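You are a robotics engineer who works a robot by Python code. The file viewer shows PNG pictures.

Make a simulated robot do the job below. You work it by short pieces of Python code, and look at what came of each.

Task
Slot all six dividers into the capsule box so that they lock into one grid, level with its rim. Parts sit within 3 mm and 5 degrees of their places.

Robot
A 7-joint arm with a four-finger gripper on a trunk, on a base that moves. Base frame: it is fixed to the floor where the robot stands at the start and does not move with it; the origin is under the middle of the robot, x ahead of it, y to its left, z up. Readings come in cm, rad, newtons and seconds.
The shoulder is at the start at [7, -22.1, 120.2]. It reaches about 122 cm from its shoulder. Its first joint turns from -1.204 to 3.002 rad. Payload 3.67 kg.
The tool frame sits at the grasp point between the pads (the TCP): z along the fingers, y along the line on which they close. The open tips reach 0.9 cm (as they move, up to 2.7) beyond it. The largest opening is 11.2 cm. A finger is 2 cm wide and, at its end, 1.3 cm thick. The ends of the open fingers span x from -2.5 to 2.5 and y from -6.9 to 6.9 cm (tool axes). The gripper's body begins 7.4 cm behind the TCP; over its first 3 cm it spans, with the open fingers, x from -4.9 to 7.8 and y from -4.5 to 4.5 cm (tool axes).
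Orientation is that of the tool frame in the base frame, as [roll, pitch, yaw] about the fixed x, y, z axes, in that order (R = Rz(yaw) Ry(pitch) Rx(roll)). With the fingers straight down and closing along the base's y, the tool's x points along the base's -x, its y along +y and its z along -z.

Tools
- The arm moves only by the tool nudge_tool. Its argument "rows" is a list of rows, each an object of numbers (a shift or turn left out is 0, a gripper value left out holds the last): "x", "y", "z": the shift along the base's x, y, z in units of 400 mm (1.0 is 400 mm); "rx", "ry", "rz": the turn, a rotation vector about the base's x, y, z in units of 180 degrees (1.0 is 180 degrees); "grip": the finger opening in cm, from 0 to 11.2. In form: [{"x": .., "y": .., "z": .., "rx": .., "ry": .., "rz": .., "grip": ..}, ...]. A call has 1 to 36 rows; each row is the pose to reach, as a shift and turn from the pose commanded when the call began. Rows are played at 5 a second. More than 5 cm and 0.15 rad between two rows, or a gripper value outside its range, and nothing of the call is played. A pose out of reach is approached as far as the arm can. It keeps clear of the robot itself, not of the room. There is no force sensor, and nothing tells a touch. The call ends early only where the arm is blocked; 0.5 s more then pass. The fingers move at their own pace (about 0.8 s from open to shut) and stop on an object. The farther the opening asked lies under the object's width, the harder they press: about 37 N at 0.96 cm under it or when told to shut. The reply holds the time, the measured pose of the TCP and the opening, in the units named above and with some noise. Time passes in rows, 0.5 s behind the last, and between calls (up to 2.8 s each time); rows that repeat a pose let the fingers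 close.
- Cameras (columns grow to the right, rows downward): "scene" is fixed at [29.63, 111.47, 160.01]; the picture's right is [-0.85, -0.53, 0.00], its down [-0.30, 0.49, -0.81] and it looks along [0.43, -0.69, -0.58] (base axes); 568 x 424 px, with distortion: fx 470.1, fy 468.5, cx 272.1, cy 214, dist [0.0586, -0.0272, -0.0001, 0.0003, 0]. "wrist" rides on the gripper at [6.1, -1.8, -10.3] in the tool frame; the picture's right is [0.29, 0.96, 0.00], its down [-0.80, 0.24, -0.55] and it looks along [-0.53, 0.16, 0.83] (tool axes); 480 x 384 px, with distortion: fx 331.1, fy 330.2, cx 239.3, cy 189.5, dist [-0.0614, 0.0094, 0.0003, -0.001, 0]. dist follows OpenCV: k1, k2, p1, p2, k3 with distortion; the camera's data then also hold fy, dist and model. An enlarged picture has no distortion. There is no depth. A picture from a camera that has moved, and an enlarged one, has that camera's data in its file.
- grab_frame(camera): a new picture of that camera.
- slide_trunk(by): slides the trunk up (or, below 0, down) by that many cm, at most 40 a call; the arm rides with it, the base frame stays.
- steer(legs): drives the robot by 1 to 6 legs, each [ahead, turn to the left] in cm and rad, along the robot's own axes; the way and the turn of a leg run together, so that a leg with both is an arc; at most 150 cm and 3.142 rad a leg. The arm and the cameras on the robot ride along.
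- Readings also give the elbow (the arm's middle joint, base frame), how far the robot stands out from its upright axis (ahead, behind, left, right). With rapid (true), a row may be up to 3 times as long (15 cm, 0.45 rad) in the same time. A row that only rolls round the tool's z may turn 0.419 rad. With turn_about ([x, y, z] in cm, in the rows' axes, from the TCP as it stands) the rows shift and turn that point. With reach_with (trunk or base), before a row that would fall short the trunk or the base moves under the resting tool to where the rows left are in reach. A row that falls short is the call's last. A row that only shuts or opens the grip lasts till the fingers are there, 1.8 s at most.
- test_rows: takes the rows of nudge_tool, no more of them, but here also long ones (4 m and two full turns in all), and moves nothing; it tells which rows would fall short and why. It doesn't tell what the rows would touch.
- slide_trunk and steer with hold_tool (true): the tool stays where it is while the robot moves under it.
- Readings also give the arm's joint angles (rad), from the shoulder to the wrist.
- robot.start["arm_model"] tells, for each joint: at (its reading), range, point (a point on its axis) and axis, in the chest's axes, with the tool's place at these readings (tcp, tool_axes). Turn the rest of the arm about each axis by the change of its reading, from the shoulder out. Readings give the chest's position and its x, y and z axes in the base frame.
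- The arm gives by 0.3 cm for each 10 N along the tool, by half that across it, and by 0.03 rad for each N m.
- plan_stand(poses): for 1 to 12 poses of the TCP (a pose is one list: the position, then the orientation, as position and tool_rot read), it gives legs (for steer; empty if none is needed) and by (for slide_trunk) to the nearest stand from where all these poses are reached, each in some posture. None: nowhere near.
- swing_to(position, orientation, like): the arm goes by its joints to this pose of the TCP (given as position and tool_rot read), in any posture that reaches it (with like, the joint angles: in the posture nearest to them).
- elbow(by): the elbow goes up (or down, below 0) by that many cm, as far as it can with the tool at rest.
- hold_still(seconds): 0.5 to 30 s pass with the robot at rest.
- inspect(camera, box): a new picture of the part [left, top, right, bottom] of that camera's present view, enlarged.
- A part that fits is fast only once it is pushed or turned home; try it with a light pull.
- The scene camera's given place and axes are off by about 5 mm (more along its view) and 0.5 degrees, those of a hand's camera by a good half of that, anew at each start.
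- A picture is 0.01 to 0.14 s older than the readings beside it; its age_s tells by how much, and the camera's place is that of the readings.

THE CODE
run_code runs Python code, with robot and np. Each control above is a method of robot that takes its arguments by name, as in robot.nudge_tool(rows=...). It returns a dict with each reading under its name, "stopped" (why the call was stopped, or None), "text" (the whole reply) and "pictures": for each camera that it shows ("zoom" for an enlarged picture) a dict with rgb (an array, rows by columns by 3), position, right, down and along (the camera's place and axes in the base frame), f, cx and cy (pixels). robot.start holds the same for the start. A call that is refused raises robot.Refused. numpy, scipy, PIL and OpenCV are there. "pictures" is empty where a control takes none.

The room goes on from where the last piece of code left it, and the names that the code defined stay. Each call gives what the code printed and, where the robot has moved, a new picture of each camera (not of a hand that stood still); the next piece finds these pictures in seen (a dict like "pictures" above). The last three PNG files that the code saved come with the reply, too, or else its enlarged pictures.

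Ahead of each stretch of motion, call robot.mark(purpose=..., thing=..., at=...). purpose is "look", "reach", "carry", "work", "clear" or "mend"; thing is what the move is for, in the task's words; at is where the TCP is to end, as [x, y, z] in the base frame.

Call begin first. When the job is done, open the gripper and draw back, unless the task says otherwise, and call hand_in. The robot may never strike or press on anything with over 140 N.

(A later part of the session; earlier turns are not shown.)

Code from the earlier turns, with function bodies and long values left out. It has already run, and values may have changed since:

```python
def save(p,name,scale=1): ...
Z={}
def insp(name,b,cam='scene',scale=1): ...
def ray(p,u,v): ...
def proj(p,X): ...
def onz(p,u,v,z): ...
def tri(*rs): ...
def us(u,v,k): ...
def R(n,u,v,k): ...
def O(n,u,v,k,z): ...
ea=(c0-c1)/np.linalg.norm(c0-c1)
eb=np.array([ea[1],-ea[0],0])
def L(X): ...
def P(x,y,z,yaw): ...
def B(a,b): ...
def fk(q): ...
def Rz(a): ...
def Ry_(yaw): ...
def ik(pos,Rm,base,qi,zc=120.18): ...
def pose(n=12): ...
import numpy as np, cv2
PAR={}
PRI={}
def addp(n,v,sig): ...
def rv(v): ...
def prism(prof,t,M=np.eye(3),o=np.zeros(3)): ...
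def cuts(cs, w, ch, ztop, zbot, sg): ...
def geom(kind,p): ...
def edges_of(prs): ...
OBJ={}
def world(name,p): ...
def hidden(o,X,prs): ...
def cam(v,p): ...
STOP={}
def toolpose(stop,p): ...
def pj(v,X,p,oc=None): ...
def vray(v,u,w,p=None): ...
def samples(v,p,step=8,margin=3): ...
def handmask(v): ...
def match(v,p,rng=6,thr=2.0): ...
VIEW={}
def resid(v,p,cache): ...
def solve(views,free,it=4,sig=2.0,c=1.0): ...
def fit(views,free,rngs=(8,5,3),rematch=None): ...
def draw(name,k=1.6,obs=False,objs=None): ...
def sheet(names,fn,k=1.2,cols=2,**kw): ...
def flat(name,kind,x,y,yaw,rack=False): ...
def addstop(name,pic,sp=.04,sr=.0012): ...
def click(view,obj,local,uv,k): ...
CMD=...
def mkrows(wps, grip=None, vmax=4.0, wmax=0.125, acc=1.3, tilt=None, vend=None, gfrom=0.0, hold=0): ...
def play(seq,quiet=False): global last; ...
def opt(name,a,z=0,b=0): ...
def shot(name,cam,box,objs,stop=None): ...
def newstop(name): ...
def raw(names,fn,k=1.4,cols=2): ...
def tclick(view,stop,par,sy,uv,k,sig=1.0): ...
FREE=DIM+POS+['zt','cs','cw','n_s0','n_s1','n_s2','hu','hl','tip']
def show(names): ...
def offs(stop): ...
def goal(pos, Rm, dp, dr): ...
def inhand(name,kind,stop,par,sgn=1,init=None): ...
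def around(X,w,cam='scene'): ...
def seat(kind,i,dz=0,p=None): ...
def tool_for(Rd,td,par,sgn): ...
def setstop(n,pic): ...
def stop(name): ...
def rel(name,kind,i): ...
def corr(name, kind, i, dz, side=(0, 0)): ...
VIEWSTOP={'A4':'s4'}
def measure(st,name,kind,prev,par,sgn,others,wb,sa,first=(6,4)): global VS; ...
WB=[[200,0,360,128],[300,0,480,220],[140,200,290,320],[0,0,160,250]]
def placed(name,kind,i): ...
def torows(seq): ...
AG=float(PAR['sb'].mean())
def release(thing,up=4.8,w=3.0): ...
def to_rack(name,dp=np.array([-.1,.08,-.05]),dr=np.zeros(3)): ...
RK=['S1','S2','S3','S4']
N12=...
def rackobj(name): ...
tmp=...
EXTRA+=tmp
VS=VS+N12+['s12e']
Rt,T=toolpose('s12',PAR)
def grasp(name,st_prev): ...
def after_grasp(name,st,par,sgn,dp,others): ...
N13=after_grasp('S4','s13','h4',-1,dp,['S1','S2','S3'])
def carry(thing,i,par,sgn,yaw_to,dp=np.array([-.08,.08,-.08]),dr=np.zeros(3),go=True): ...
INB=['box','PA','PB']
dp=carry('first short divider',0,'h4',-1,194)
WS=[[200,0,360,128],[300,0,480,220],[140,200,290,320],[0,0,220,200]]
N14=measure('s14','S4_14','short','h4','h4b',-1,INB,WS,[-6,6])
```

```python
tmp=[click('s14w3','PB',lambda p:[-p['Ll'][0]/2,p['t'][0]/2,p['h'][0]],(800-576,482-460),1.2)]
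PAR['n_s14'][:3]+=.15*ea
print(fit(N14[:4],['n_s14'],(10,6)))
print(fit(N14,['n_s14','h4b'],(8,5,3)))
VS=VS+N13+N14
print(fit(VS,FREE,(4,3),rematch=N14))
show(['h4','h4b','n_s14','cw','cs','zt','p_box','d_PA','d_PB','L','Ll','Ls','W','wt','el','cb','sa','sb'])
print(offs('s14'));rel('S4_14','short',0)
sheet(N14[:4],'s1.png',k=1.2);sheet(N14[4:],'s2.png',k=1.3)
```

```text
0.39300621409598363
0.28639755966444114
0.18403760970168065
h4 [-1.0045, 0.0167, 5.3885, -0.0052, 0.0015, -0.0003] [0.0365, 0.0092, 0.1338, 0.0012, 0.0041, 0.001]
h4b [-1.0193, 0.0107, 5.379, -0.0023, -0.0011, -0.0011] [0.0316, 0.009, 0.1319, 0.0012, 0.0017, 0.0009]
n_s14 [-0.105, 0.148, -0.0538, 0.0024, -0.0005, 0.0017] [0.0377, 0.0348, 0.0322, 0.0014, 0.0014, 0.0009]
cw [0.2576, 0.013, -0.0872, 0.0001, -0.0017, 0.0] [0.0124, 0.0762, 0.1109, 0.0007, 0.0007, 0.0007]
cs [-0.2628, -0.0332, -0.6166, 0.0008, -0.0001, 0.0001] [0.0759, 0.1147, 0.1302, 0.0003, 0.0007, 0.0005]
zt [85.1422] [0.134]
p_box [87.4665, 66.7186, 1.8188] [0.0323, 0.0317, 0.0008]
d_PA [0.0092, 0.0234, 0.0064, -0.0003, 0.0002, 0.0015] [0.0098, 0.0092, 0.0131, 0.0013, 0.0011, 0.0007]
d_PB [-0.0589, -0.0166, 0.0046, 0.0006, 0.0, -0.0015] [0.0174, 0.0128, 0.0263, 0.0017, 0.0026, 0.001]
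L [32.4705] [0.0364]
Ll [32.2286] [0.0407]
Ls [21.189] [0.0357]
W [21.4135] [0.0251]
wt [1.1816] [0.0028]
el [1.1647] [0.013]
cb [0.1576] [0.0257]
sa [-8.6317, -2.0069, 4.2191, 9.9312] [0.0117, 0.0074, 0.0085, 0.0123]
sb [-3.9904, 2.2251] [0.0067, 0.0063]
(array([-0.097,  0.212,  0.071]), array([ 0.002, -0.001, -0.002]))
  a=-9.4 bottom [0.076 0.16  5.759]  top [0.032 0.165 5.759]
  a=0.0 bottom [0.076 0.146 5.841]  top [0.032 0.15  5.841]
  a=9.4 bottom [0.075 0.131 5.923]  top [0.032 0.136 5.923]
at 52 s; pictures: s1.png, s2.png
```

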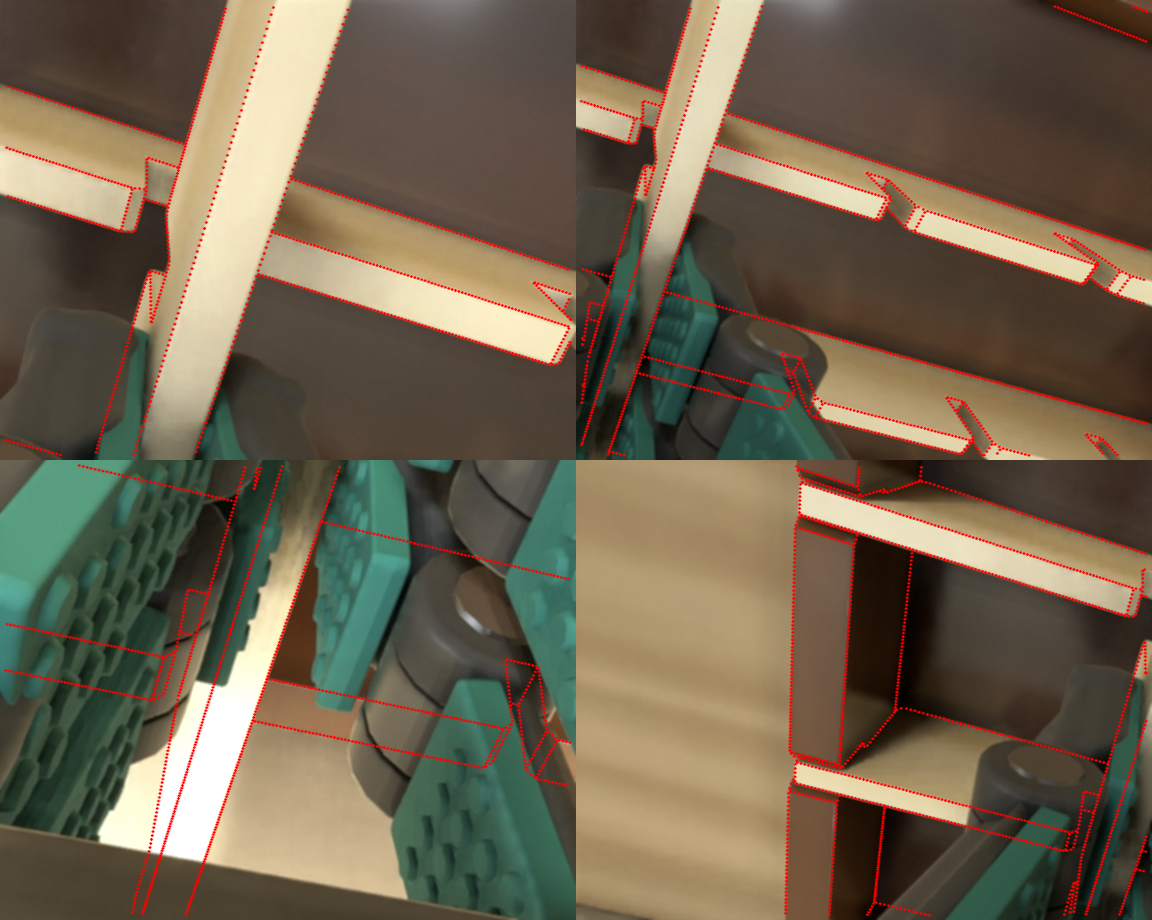

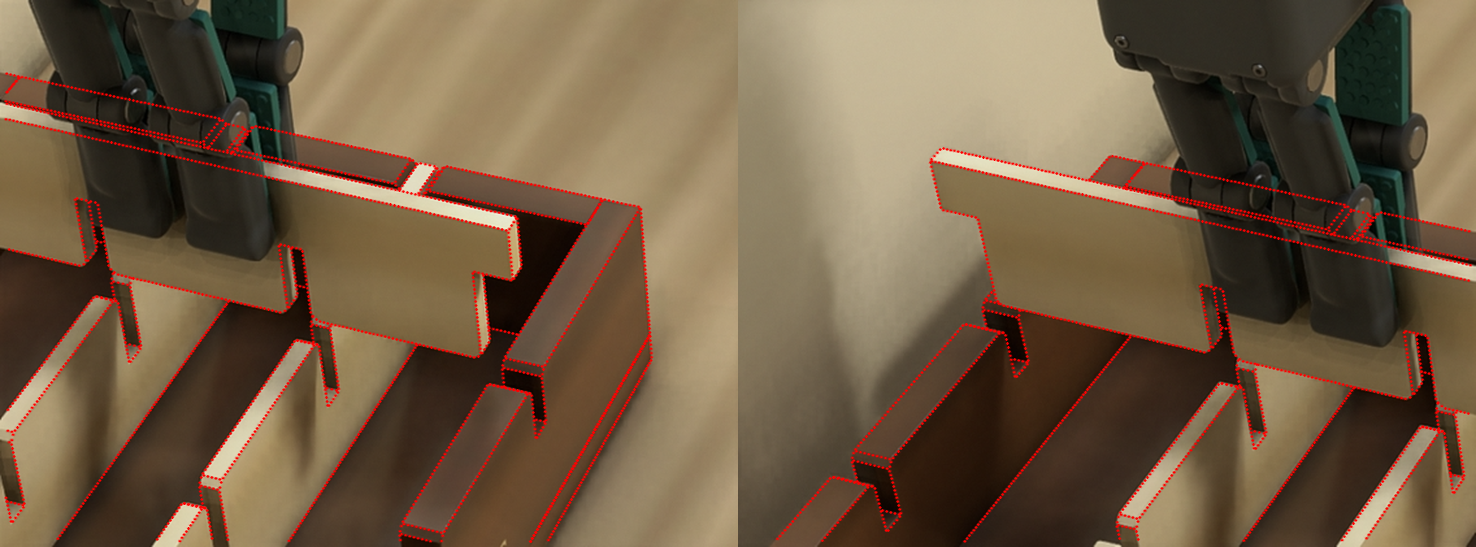

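```python
def lower(name,i,dz,first=.5,vmax=1.2,gain=1.,side=(0,-.02)):
    p_,y_,tl=corr(name,'short',i,dz,side);y_=CMD['yaw']+.6*(y_-CMD['yaw'])
    p_[:2]=CMD['p'][:2]+gain*(p_[:2]-CMD['p'][:2]);print('step',p_-CMD['p'],y_,tl)
    seq=mkrows([(*p_[:2],CMD['p'][2]-first,y_),(*p_,y_)],tilt=tl,acc=.38,vmax=vmax,wmax=vmax/30)
    return play(seq)
def check(st,name,prev,par,sgn,i,dp,others=None,pics=True):
    N=measure(st,name,'short',prev,par,sgn,others or INB,WS,[-6,6])
    PAR['n_'+st][:3]=CMD['p']+dp-STOP[st][0]
    a=fit(N[:4],['n_'+st],(12,8,5));b=fit(N,['n_'+st,par],(8,5,3));print('fit',a,b,offs(st));rel(name,'short',i);show([par])
    if pics: sheet(N[:4],'s1.png',k=1.0)
    sheet(N[4:],'s2.png',k=1.3)
    return N
dp=offs('s14')[0]
lower('S4_14',0,2.9)
N15=check('s15','S4_15','h4b','h4c',-1,0,dp,pics=False)
```

```text
step [ 0.014 -0.174 -2.932] 194.21880484729428 [-0.005  0.001  0.   ]
t 53.9 pos [88.62, 57.86, 94.32] err [-0.085 -0.013 -0.024] rot err [0.001, -0.001, -0.0046] grip 0.6 q [1.852, 0.253, 1.087, 1.471, 1.901, 1.211, -2.059] elbow [74.02, 15.02, 132.47] trunk [-65.0, 19.0]
s15 cam-derived tcp - reading [-0.025  0.12  -0.067] [0.0046, 0.0005, -0.0002]
fit 0.25683899150029743 0.2062986687462439 (array([-0.087,  0.116, -0.043]), array([-0.   , -0.001, -0.003]))
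  a=-9.4 bottom [-0.019 -0.122  2.797]  top [-0.016 -0.104  2.797]
  a=0.0 bottom [-0.019 -0.136  2.792]  top [-0.016 -0.118  2.792]
  a=9.4 bottom [-0.019 -0.15   2.787]  top [-0.016 -0.132  2.787]
h4c [-1.0164, 0.0068, 5.3727, -0.0014, -0.0011, -0.0011] [0.0129, 0.005, 0.0109, 0.0011, 0.0013, 0.0004]
at 54 s; pictures: scene, wrist, s2.png
```

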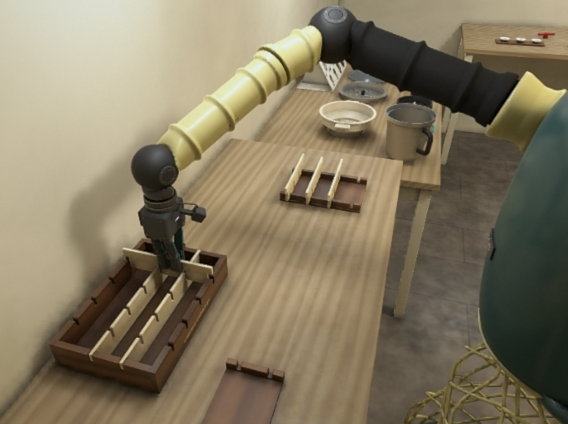

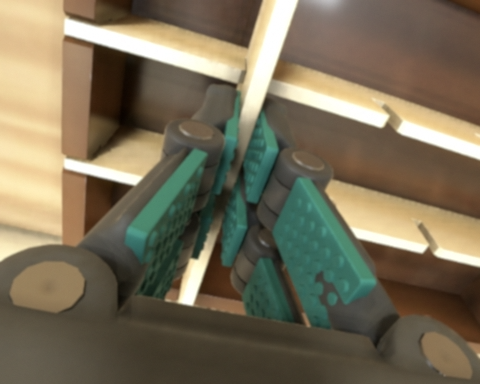

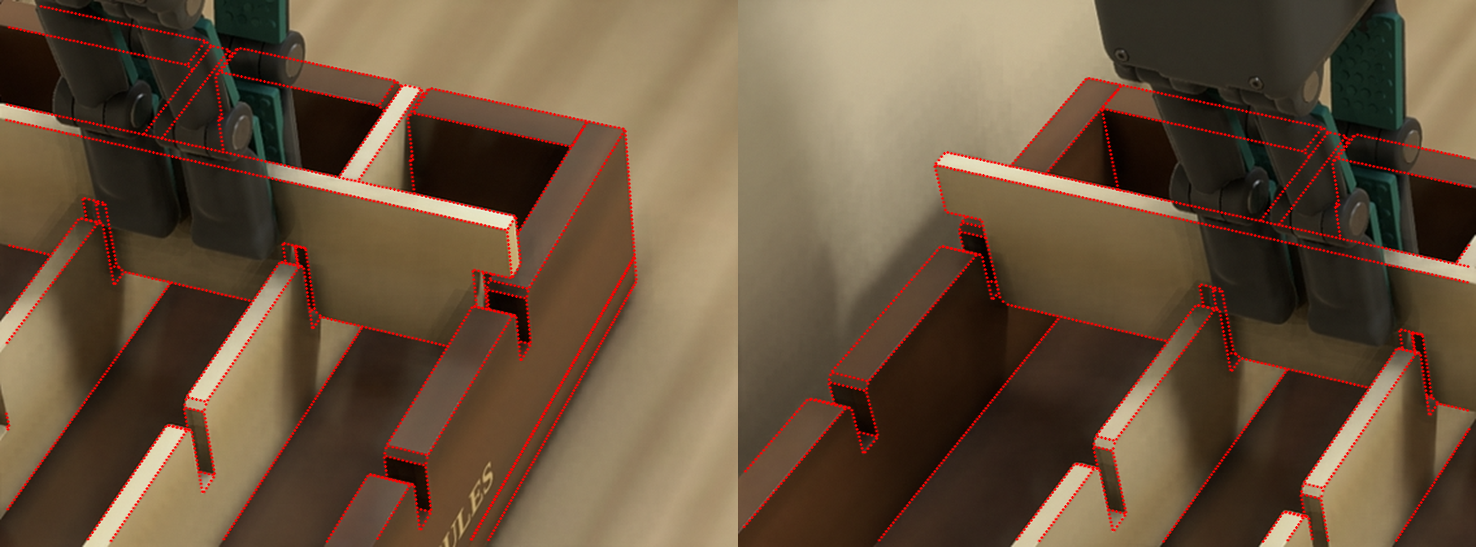

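```python
dp=offs('s15')[0]
lower('S4_15',0,-.15,first=.3,vmax=.8,gain=.7)
N16=check('s16','S4_16','h4c','h4d',-1,0,dp+[0,0,.1],pics=False)
raw(N16[4:],'s1.png',1.3)
```

```text
step [-0.005  0.068 -2.943] 194.27082348512707 [-0.001  0.002  0.   ]
t 55.6 pos [88.51, 58.05, 91.46] err [-0.189  0.109  0.058] rot err [0.002, -0.0023, -0.0035] grip 0.6 q [1.819, 0.25, 1.075, 1.466, 1.878, 1.178, -2.058] elbow [74.18, 15.08, 131.04] trunk [-65.0, 19.0]
s16 cam-derived tcp - reading [-0.159  0.026  0.001] [-0.0005, 0.0046, -0.0022]
fit 0.4314326968911588 0.3915003807011177 (array([-0.11 ,  0.102, -0.043]), array([ 0.003,  0.003, -0.   ]))
  a=-9.4 bottom [-0.068 -0.064  0.108]  top [ 0.034 -0.043  0.107]
  a=0.0 bottom [-0.07  -0.021 -0.083]  top [ 0.032 -0.    -0.084]
  a=9.4 bottom [-0.072  0.022 -0.275]  top [ 0.03   0.043 -0.276]
h4d [-0.9938, 0.0184, 5.3027, 0.0067, 0.016, -0.0039] [0.0233, 0.0058, 0.0175, 0.0012, 0.0023, 0.0005]
at 56 s; pictures: scene, wrist, s2.png, s1.png
```

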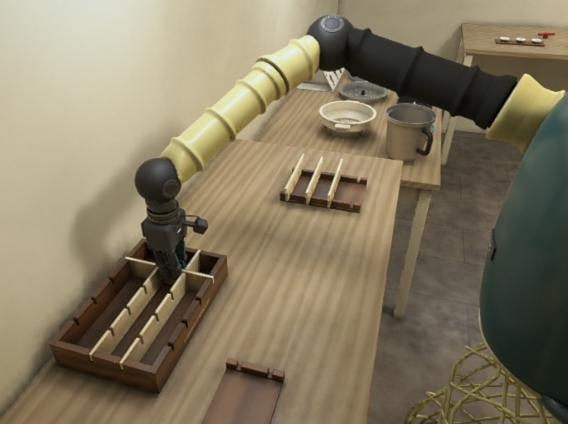

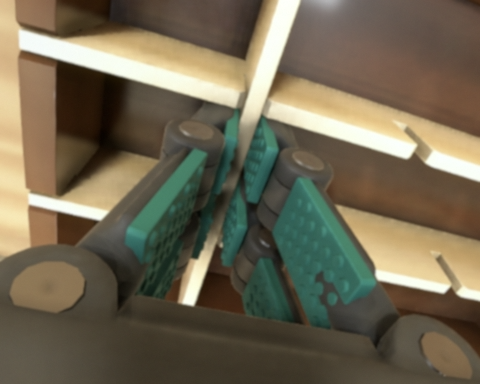

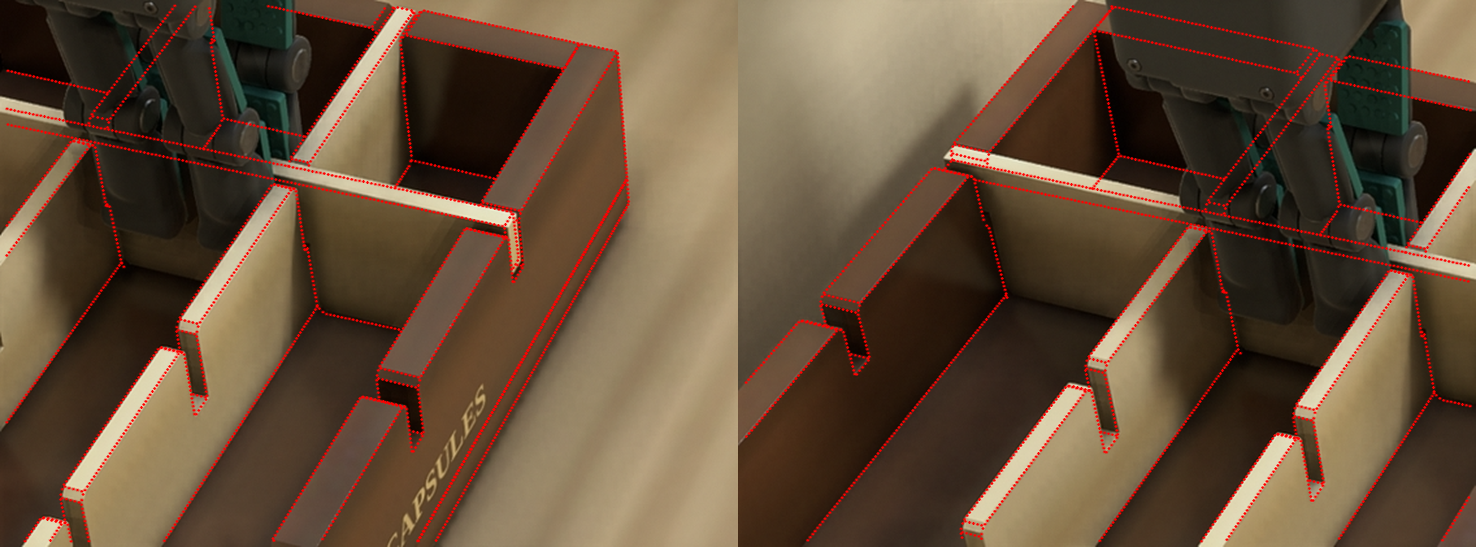

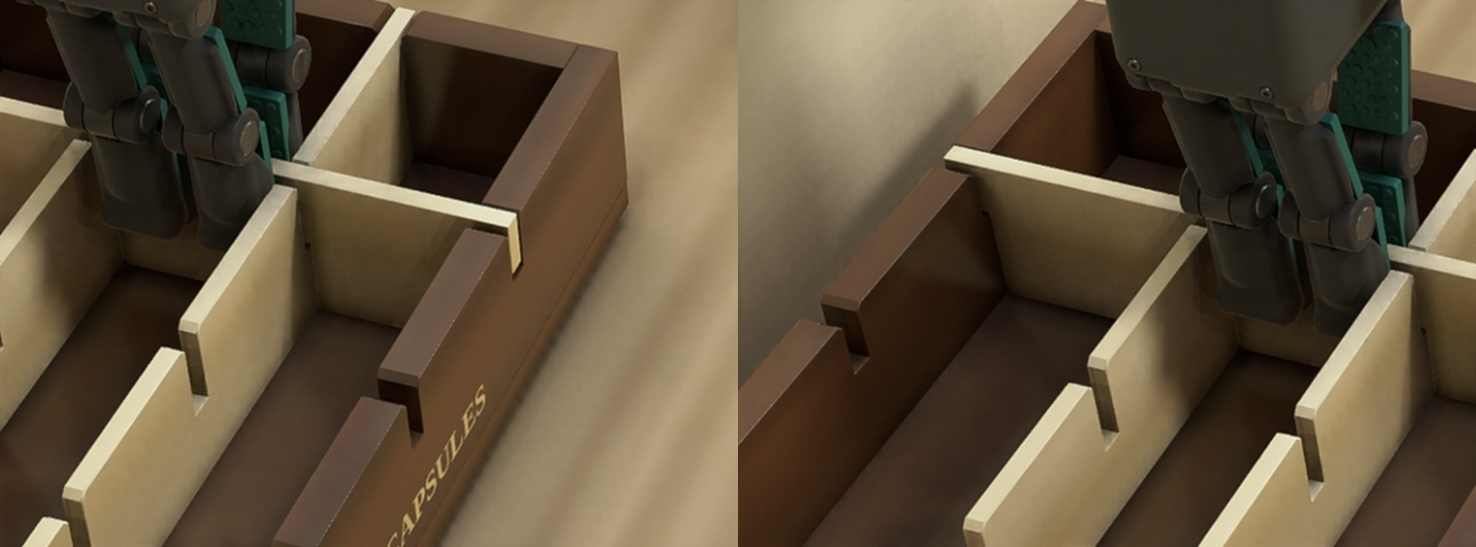

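```python
def seated(name,i,N):
    placed(name,'short',i);PRI['d_'+name][1][:]=[.15,.1,.3,.03,.02,.01]
    V=[]
    for n in N[4:]:
        VIEW[n+'x']=dict(pic=Z[n],cam='scene',objs=INB+[name]);V.append(n+'x')
    m=fit(V,['d_'+name],(4,3,3));rel(name,'short',i);print(m);sheet(V,'s2.png',k=1.3)
seated('P0',0,N16)
```

```text
a=-9.4 bottom [-0.077 -0.039  0.139]  top [-0.094 -0.028  0.139]
  a=0.0 bottom [-0.077 -0.047  0.17 ]  top [-0.094 -0.036  0.17 ]
  a=9.4 bottom [-0.077 -0.055  0.202]  top [-0.094 -0.044  0.202]
0.3539665470215474
at 56 s; pictures: s2.png
```

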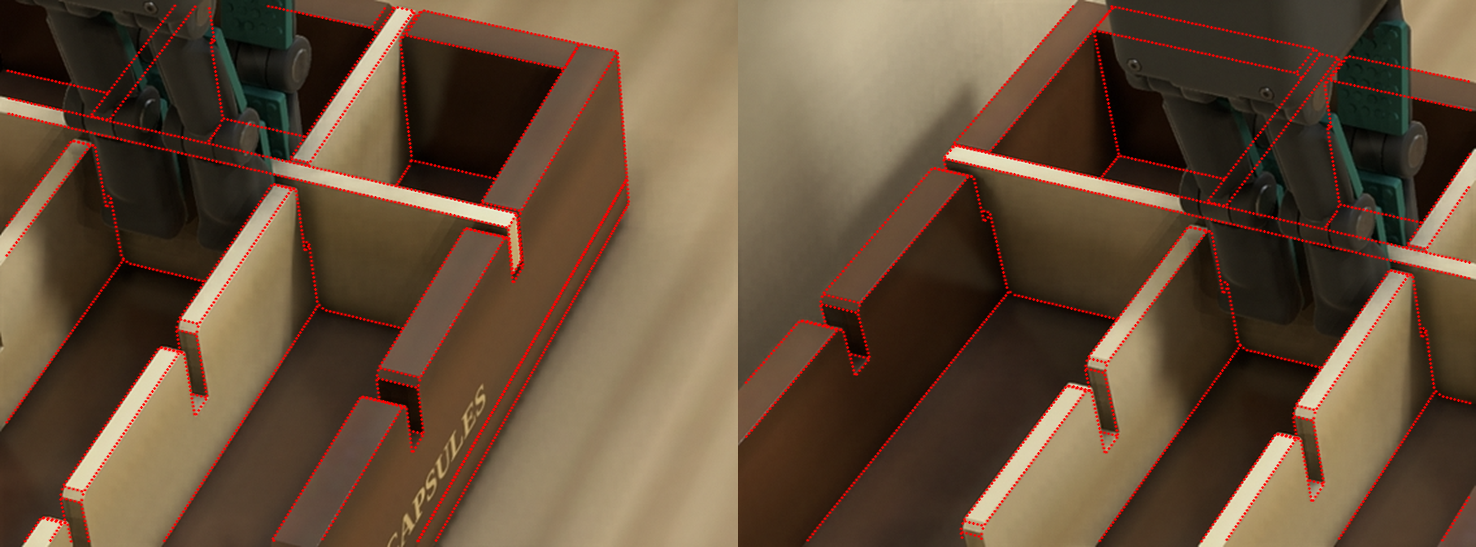

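```python
PAR['h4d']=PAR['h4c'].copy();PAR['n_s16']=PRI['n_s16'][0].copy();PAR['n_s16'][:3]=CMD['p']+dp+[0,0,.2]-STOP['s16'][0]
print(fit(N16[:4],['n_s16'],(6,4)));rel('S4_16','short',0)
print(fit(N16,['n_s16','h4d'],(4,3,3)),offs('s16'));rel('S4_16','short',0);show(['h4d'])
sheet(N16[:4],'s1.png',k=1.3);sheet(N16[4:],'s2.png',k=1.3)
```

```text
0.3944407479043037
  a=-9.4 bottom [-0.043 -0.052 -0.138]  top [-0.029 -0.069 -0.138]
  a=0.0 bottom [-0.043 -0.038 -0.165]  top [-0.029 -0.055 -0.165]
  a=9.4 bottom [-0.043 -0.023 -0.192]  top [-0.029 -0.04  -0.192]
0.42483847095179517 (array([-0.105,  0.102, -0.06 ]), array([ 0.001,  0.003, -0.001]))
  a=-9.4 bottom [-0.047 -0.025 -0.134]  top [-0.035 -0.005 -0.134]
  a=0.0 bottom [-0.047 -0.027 -0.156]  top [-0.035 -0.007 -0.156]
  a=9.4 bottom [-0.047 -0.028 -0.178]  top [-0.035 -0.008 -0.178]
h4d [-1.0114, 0.0221, 5.3589, 0.0053, -0.0018, 0.0005] [0.024, 0.0115, 0.0196, 0.0024, 0.0033, 0.0006]
at 56 s; pictures: s1.png, s2.png
```

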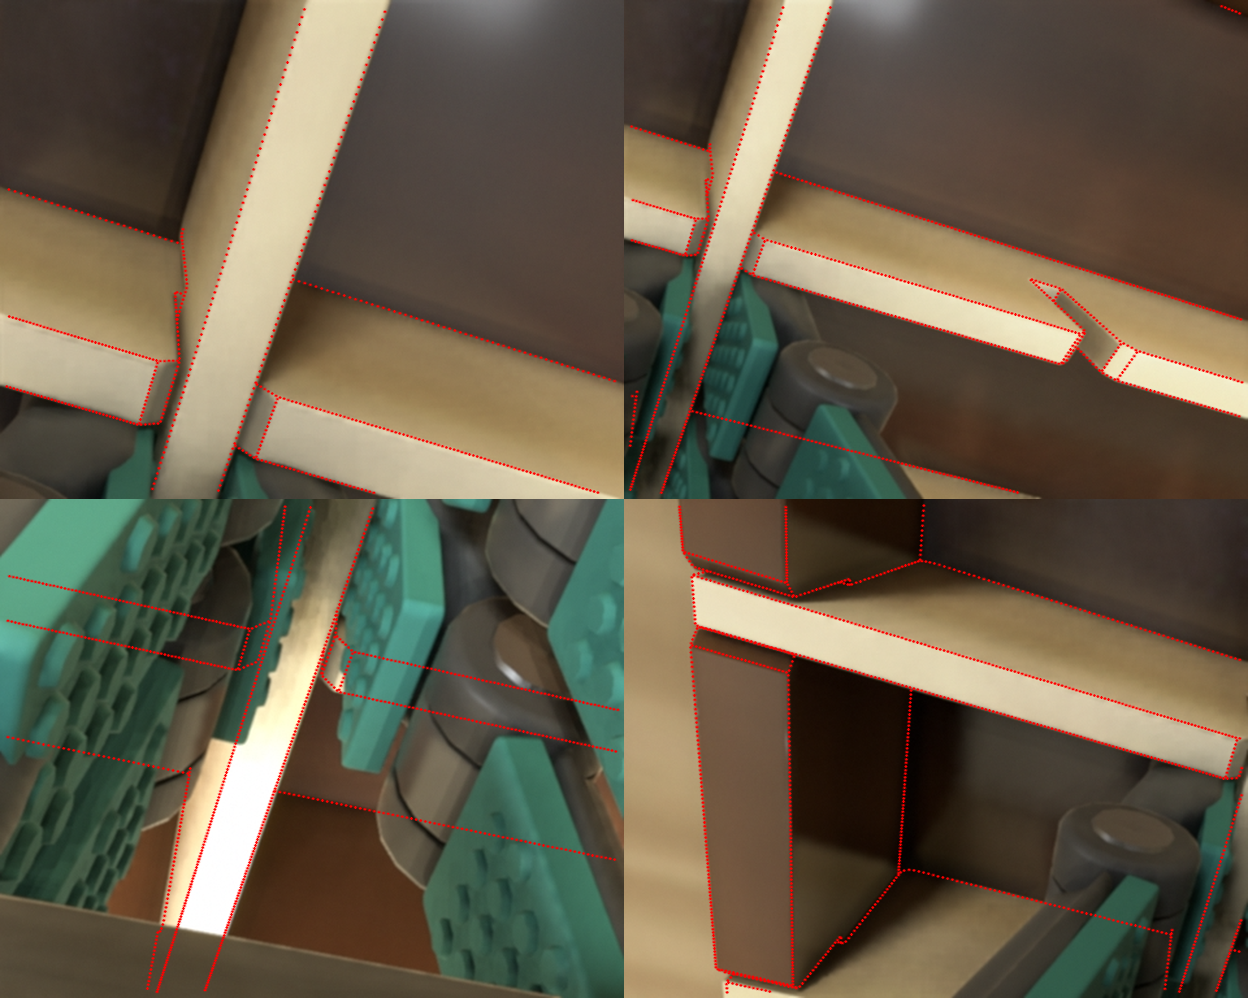

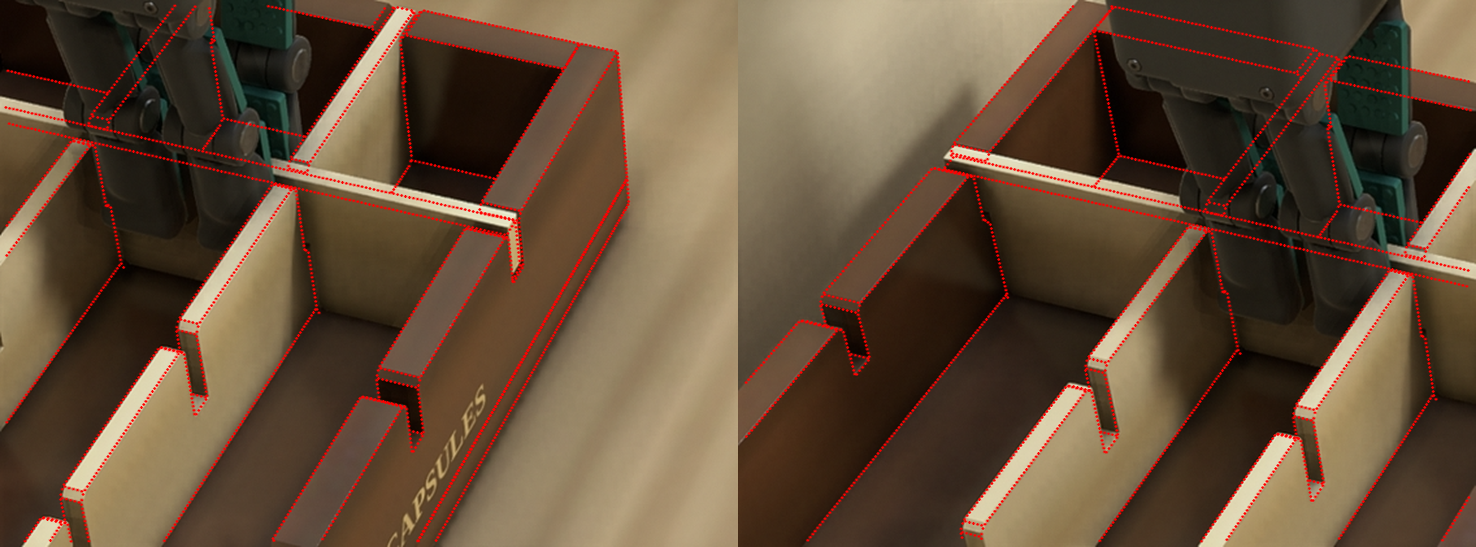

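```python
del EXTRA[-1]
PAR['h4d']=PAR['h4c'].copy();PAR['h4d'][2]-=.28
print(fit(N16,['n_s16','h4d'],(4,3,3)),offs('s16'));rel('S4_16','short',0);show(['h4c','h4d'])
sheet(N16[:4],'s1.png',k=1.3);sheet(N16[4:],'s2.png',k=1.3)
raw([N15[0],N16[0],N15[2],N16[2]],'s3.png',1.3)
```

```text
0.3269656814520116 (array([-0.106,  0.102, -0.056]), array([ 0.002,  0.003, -0.001]))
  a=-9.4 bottom [-0.074 -0.062  0.124]  top [-0.094 -0.042  0.124]
  a=0.0 bottom [-0.074 -0.065  0.16 ]  top [-0.094 -0.045  0.16 ]
  a=9.4 bottom [-0.075 -0.069  0.197]  top [-0.094 -0.049  0.197]
h4c [-1.0164, 0.0068, 5.3727, -0.0014, -0.0011, -0.0011] [0.0129, 0.005, 0.0109, 0.0011, 0.0013, 0.0004]
h4d [-0.9833, -0.0189, 5.046, 0.0058, -0.008, 0.0008] [0.0201, 0.0051, 0.0112, 0.0011, 0.0014, 0.0004]
at 56 s; pictures: s1.png, s2.png, s3.png
```

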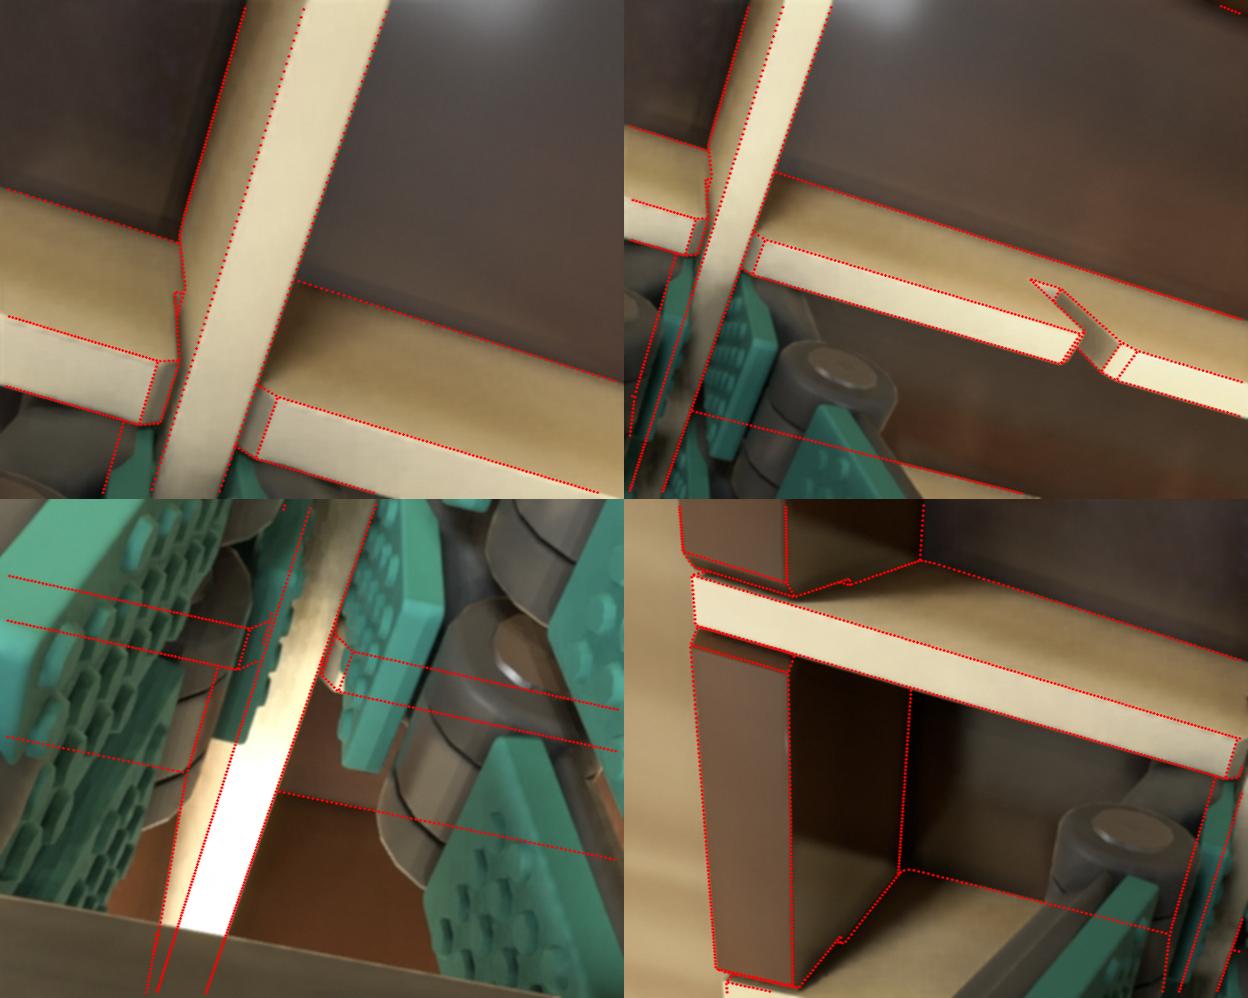

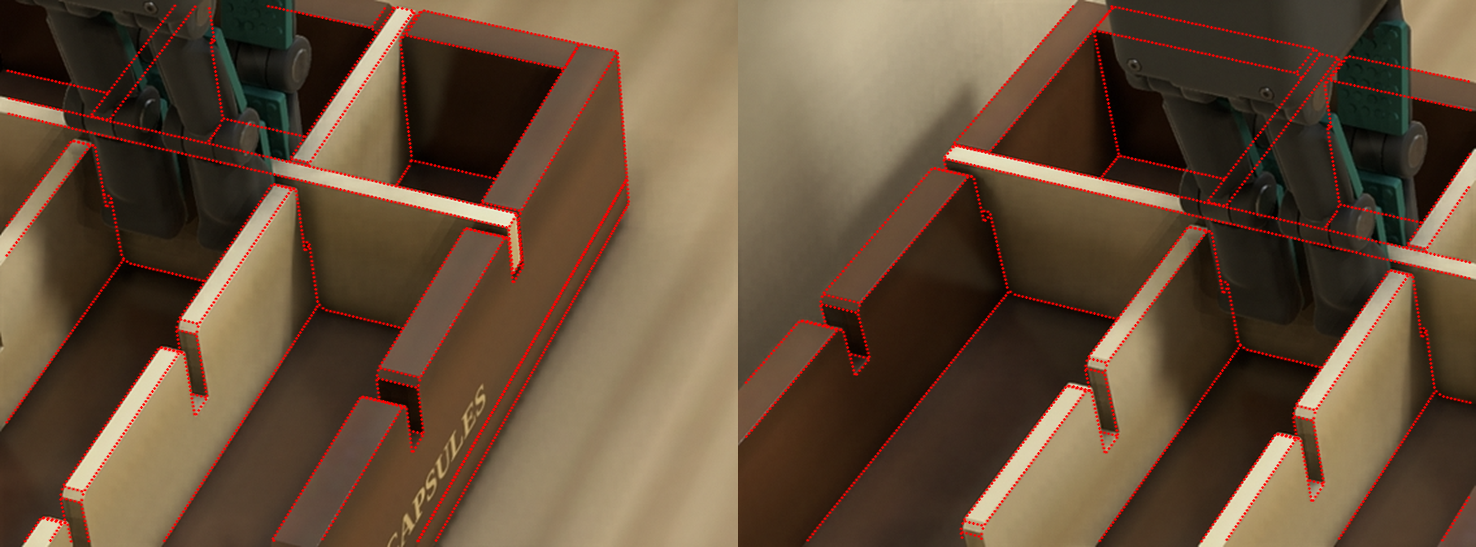

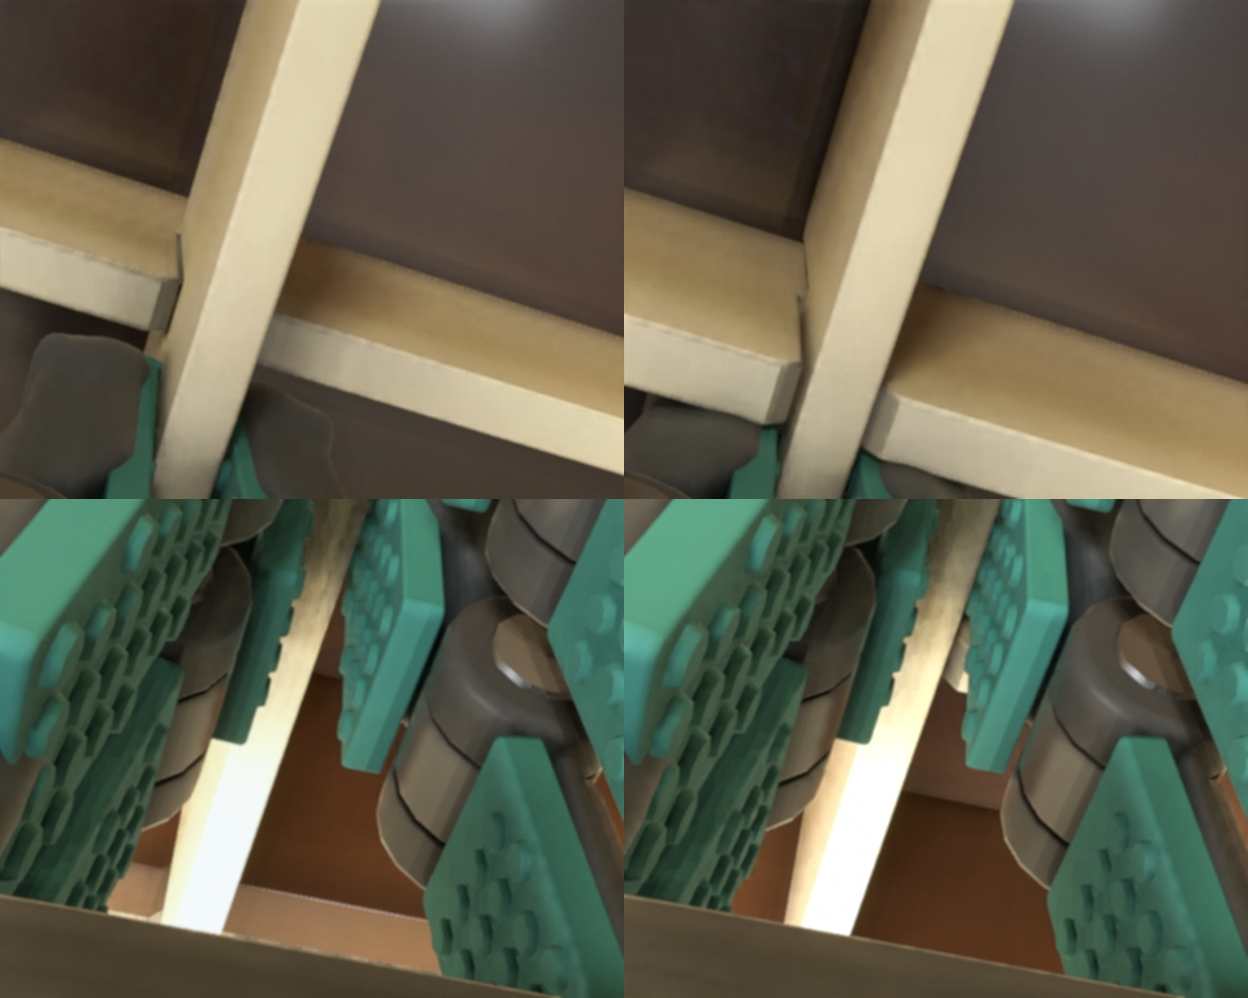

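```python
shot('t1','scene',around(opt('S4_16',-8.5,3),48),['S4_16']+INB);shot('t2','scene',around(opt('S4_16',8.5,3),48),['S4_16']+INB)
raw(['t1','t2'],'s1.png',1.35);sheet(['t1','t2'],'s2.png',k=1.35)
print(Z['t1']['f'],Z['t1']['rgb'].shape)
```

```text
5574.1 (421, 568, 3)
at 56 s; pictures: s1.png, s2.png
```

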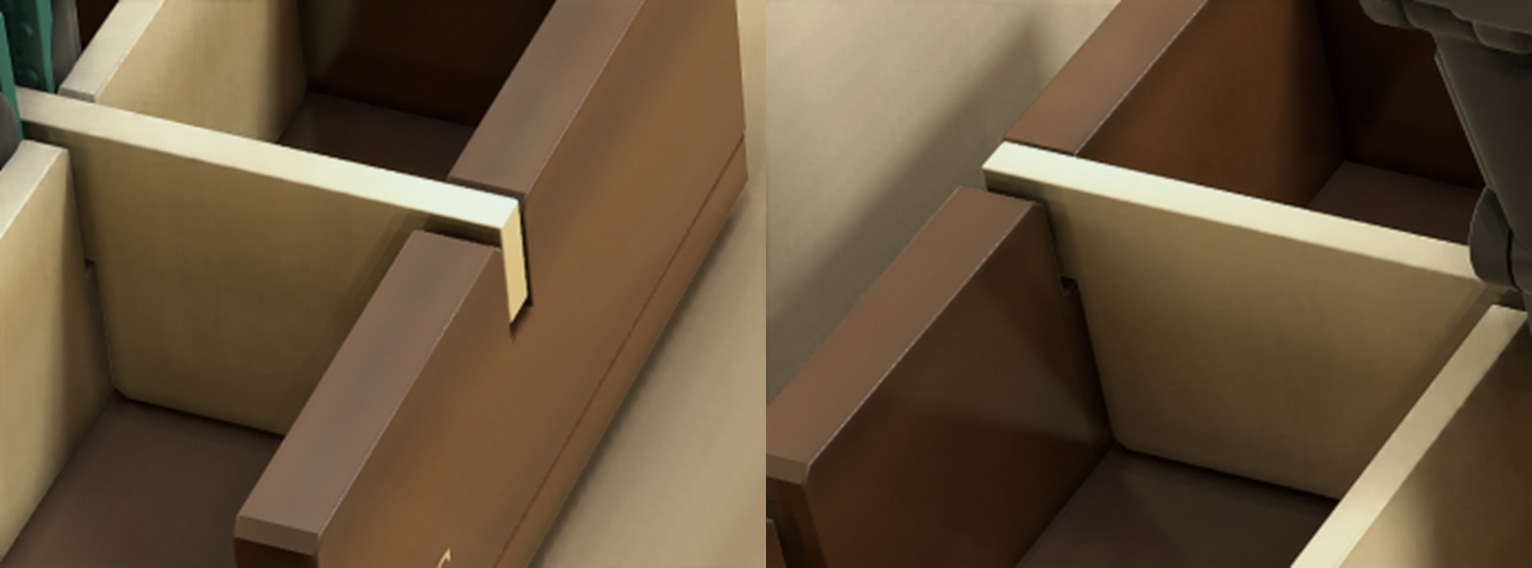

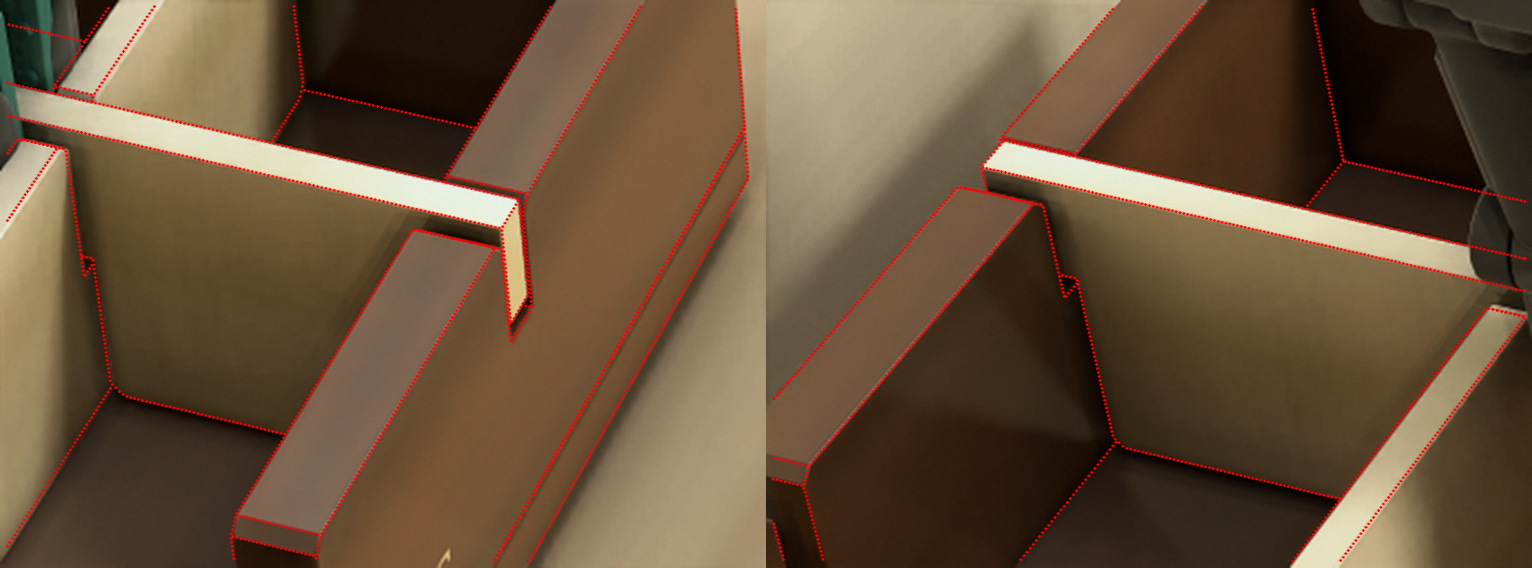

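```python
c=CMD['p'].copy();robot.mark(purpose='work',thing='first short divider',at=[float(c[0]),float(c[1]),float(c[2]-.4)])
tg=c+np.array([0,0,-.4])+.04*eb+.03*ea
r=play([dict(CMD,p=(c+tg)/2),dict(CMD,p=tg)])
def check2(st,name,prev,par,sgn,i,dp,slip=(0,),others=None,pics=False):
    N=measure(st,name,'short',prev,par,sgn,others or INB,WS,[-6,6]);del EXTRA[-1]
    PAR['n_'+st][:3]=CMD['p']+dp-STOP[st][0]
    keep={n:list(VIEW[n]['objs']) for n in N}
    for n in N[:4]: VIEW[n]['objs']=keep[n][1:]+[name]
    a=fit(N[:4],['n_'+st],(12,8,5));n0=PAR['n_'+st].copy();best=None
    for sl in slip:
        PAR['n_'+st]=n0.copy();PAR[par]=PAR[prev].copy();PAR[par][2]-=sl
        fit(N,['n_'+st,par],(4,3,3))
        sc_=0
        for n in N:
            v=dict(VIEW[n]);v['obs']=[o for o in v['obs'] if o['obj']==name];rr=resid(v,PAR,{});sc_+=np.exp(-rr**2).sum()
        print('  slip init',sl,'->',round(PAR[prev][2]-PAR[par][2],3),'score',round(sc_))
        if best is None or sc_>best[0]: best=(sc_,PAR['n_'+st].copy(),PAR[par].copy())
    PAR['n_'+st],PAR[par]=best[1:];b=fit(N,['n_'+st,par],(3,))
    print('fit',a,b,offs(st));rel(name,'short',i);show([par])
    if pics: sheet(N[:4],'s1.png',k=1.0)
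    sheet(N[4:],'s2.png',k=1.3);return N
N17=check2('s17','S4_17','h4d','h4e',-1,0,offs('s16')[0]+[0,0,.05],slip=(0,.2,.4))
shot('t1','scene',around(opt('S4_16',-8.5,3),48),['S4_17']+INB);shot('t2','scene',around(opt('S4_16',8.5,3),48),['S4_17']+INB)
raw(['t1','t2'],'s1.png',1.35)
```

```text
t 56.4 pos [88.52, 58.02, 91.36] err [-0.211  0.04   0.358] rot err [0.0035, 0.0001, -0.0035] grip 0.6 q [1.815, 0.25, 1.077, 1.463, 1.88, 1.178, -2.061] elbow [74.52, 15.41, 130.62] trunk [-65.0, 19.0]
s17 cam-derived tcp - reading [-0.13  -0.     0.074] [0.0021, 0.0015, -0.0006]
  slip init 0 -> -0.009 score 369
  slip init 0.2 -> -0.009 score 369
  slip init 0.4 -> 0.513 score 236
fit 0.32495739653519307 0.36081388582783724 (array([-0.058,  0.077,  0.203]), array([ 0.002,  0.003, -0.001]))
  a=-9.4 bottom [ 0.    -0.064  0.005]  top [-0.003 -0.048  0.005]
  a=0.0 bottom [ 0.    -0.065  0.01 ]  top [-0.003 -0.049  0.01 ]
  a=9.4 bottom [ 0.    -0.065  0.016]  top [-0.003 -0.05   0.016]
h4e [-0.9785, -0.0135, 5.0548, 0.0051, -0.0049, 0.0004] [0.0279, 0.0054, 0.0114, 0.0012, 0.0015, 0.0004]
at 56 s; pictures: scene, wrist, s2.png, s1.png
```

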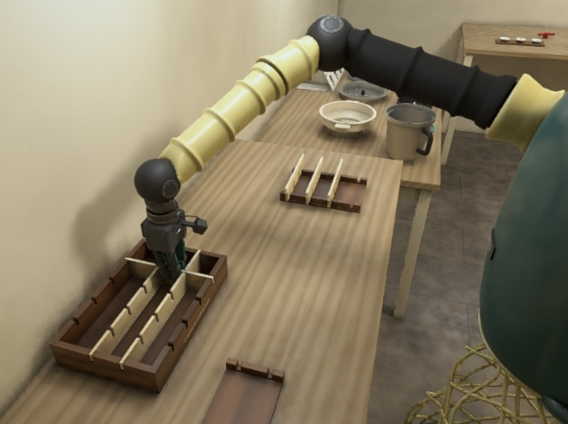

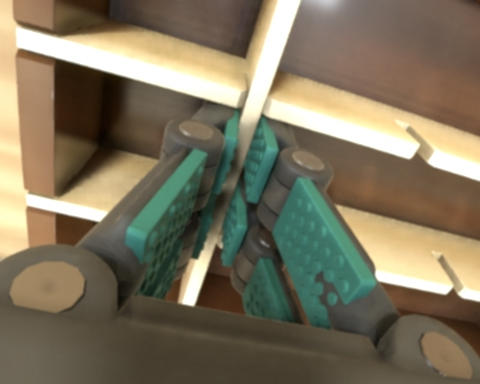

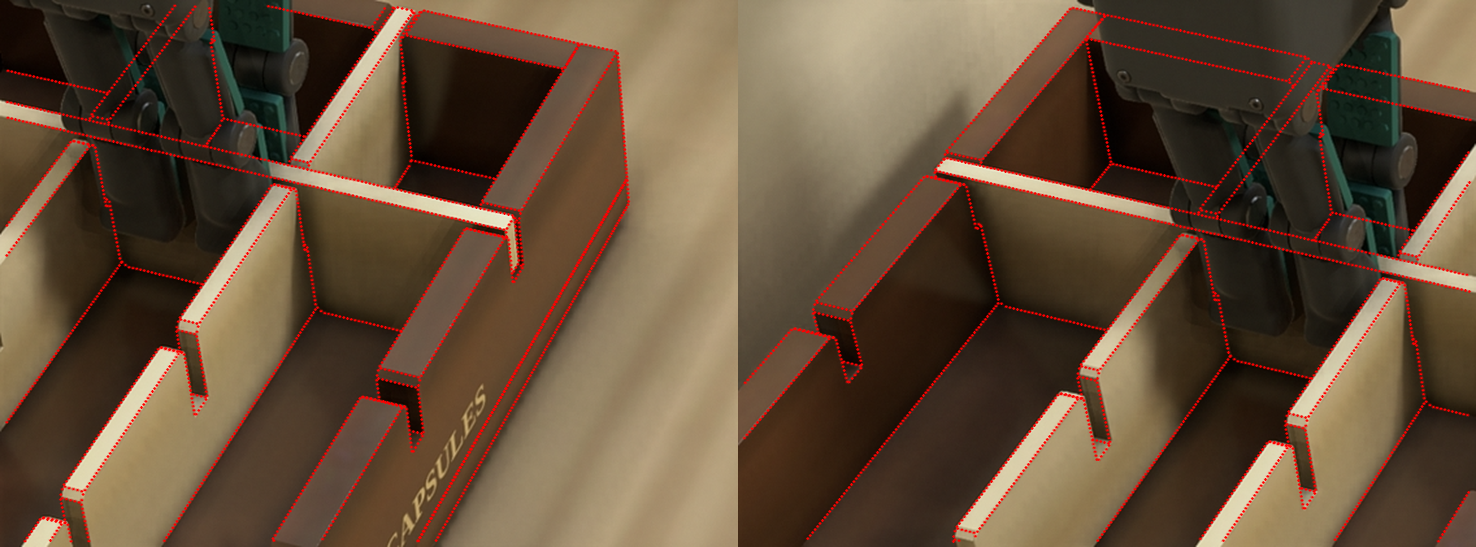

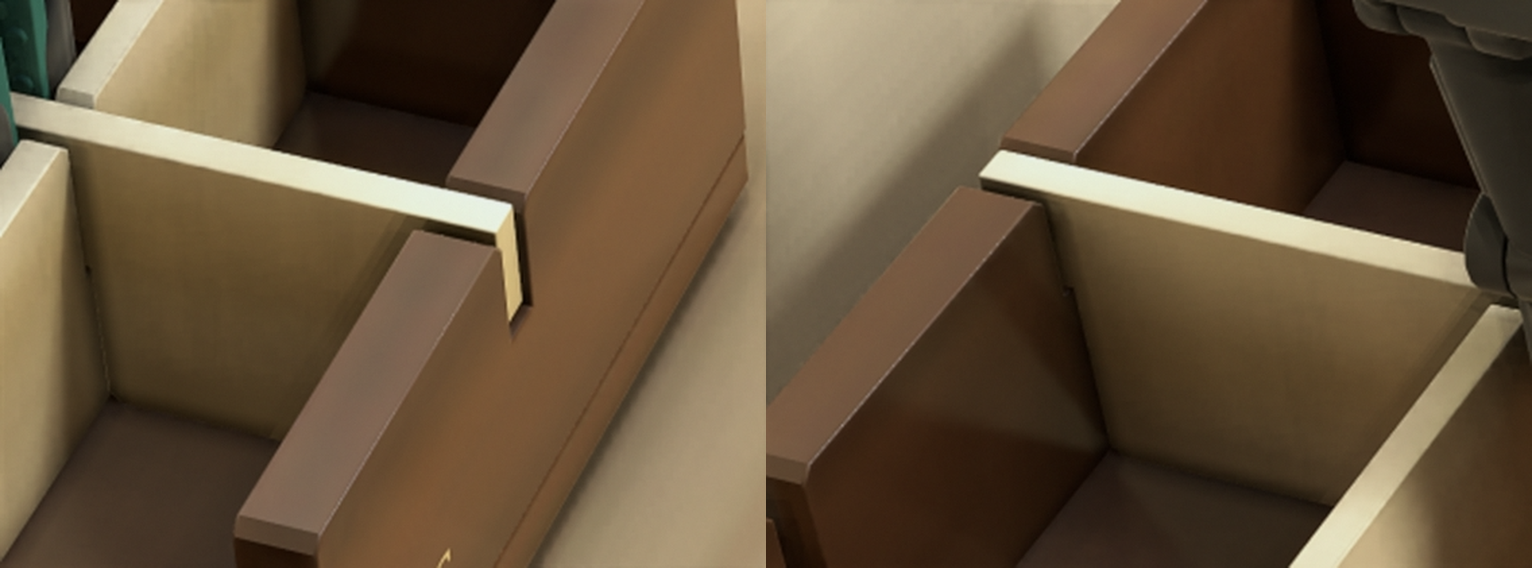

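```python
PAR['d_P0'][:]=[0,-.05,0,0,0,0];PRI['d_P0'][1][:]=[.15,.1,.15,.03,.004,.004];FREE.append('d_P0')
FREE=[f for f in FREE if f not in('h4d','h4e','n_s16','n_s17')]
VS=VS+N15
r=play(release('first short divider',up=4.6,w=3.2))
g,seq=to_rack('S3',dp=np.array([-.1,-.1,.08]));print(g,len(seq))
t=robot.test_rows(rows=torows(seq))['text'];print(t)
if t.startswith('every'):
    robot.mark(purpose='reach',thing='second short divider',at=[float(x) for x in g]);r=play(seq)
def pregrasp(st,name,rk,dp=np.array([-.1,-.1,.08])):
    stop(st)
    N=[shot(st+'a','wrist',[160,0,360,160],rk,st),shot(st+'b','wrist',[120,150,320,310],rk,st),shot(st+'c','wrist',[300,0,480,160],rk,st),shot(st+'d','wrist',[330,140,480,320],rk,st)]
    PAR['n_'+st][:3]=(PAR['n_'+st][:3]+CMD['p']+dp-STOP[st][0])/2
    print(fit(N,['n_'+st],(14,10,6,3)),offs(st))
    Rt,T=toolpose(st,PAR);print('grasp point in tool',Rt.T@(opt(name,AG,PAR['h'][0]+.5)-T))
    sheet(N,'s1.png',k=1.2);return N
N18=pregrasp('s18','S3',['S1','S2','S3'])
def boxshots(tag,objs):
    V=[shot(tag+'1','scene',[45,300,140,371],objs),shot(tag+'2','scene',[140,235,235,306],objs),shot(tag+'3','scene',[100,325,195,396],objs),shot(tag+'4','scene',[95,255,190,326],objs)]
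    return V
INB=['box','PA','PB','P0']
```

```text
t 58.7 pos [88.51, 57.97, 95.62] err [-0.221 -0.01   0.018] rot err [0.0056, 0.0037, -0.0015] grip 3.21 q [1.857, 0.26, 1.103, 1.473, 1.909, 1.223, -2.068] elbow [74.21, 14.64, 132.84] trunk [-65.0, 19.0]
[75.445  2.662 91.572] 18
every row is in reach
t 62.9 pos [75.55, 2.66, 95.08] err [ 0.005 -0.102 -0.212] rot err [0.0026, -0.002, -0.001] grip 3.21 q [2.409, 1.372, 0.593, 2.178, 1.607, 1.363, -0.874] elbow [45.73, -33.86, 126.88] trunk [-65.0, 19.0]
s18 cam-derived tcp - reading [ 0.145 -0.156 -0.1  ] [0.0021, 0.0014, -0.0012]
0.18275910759009353 (array([-0.132, -0.017, -0.072]), array([ 0.002, -0.001,  0.   ]))
grasp point in tool [-0.096  0.004  3.648]
at 63 s; pictures: scene, wrist, s1.png
```

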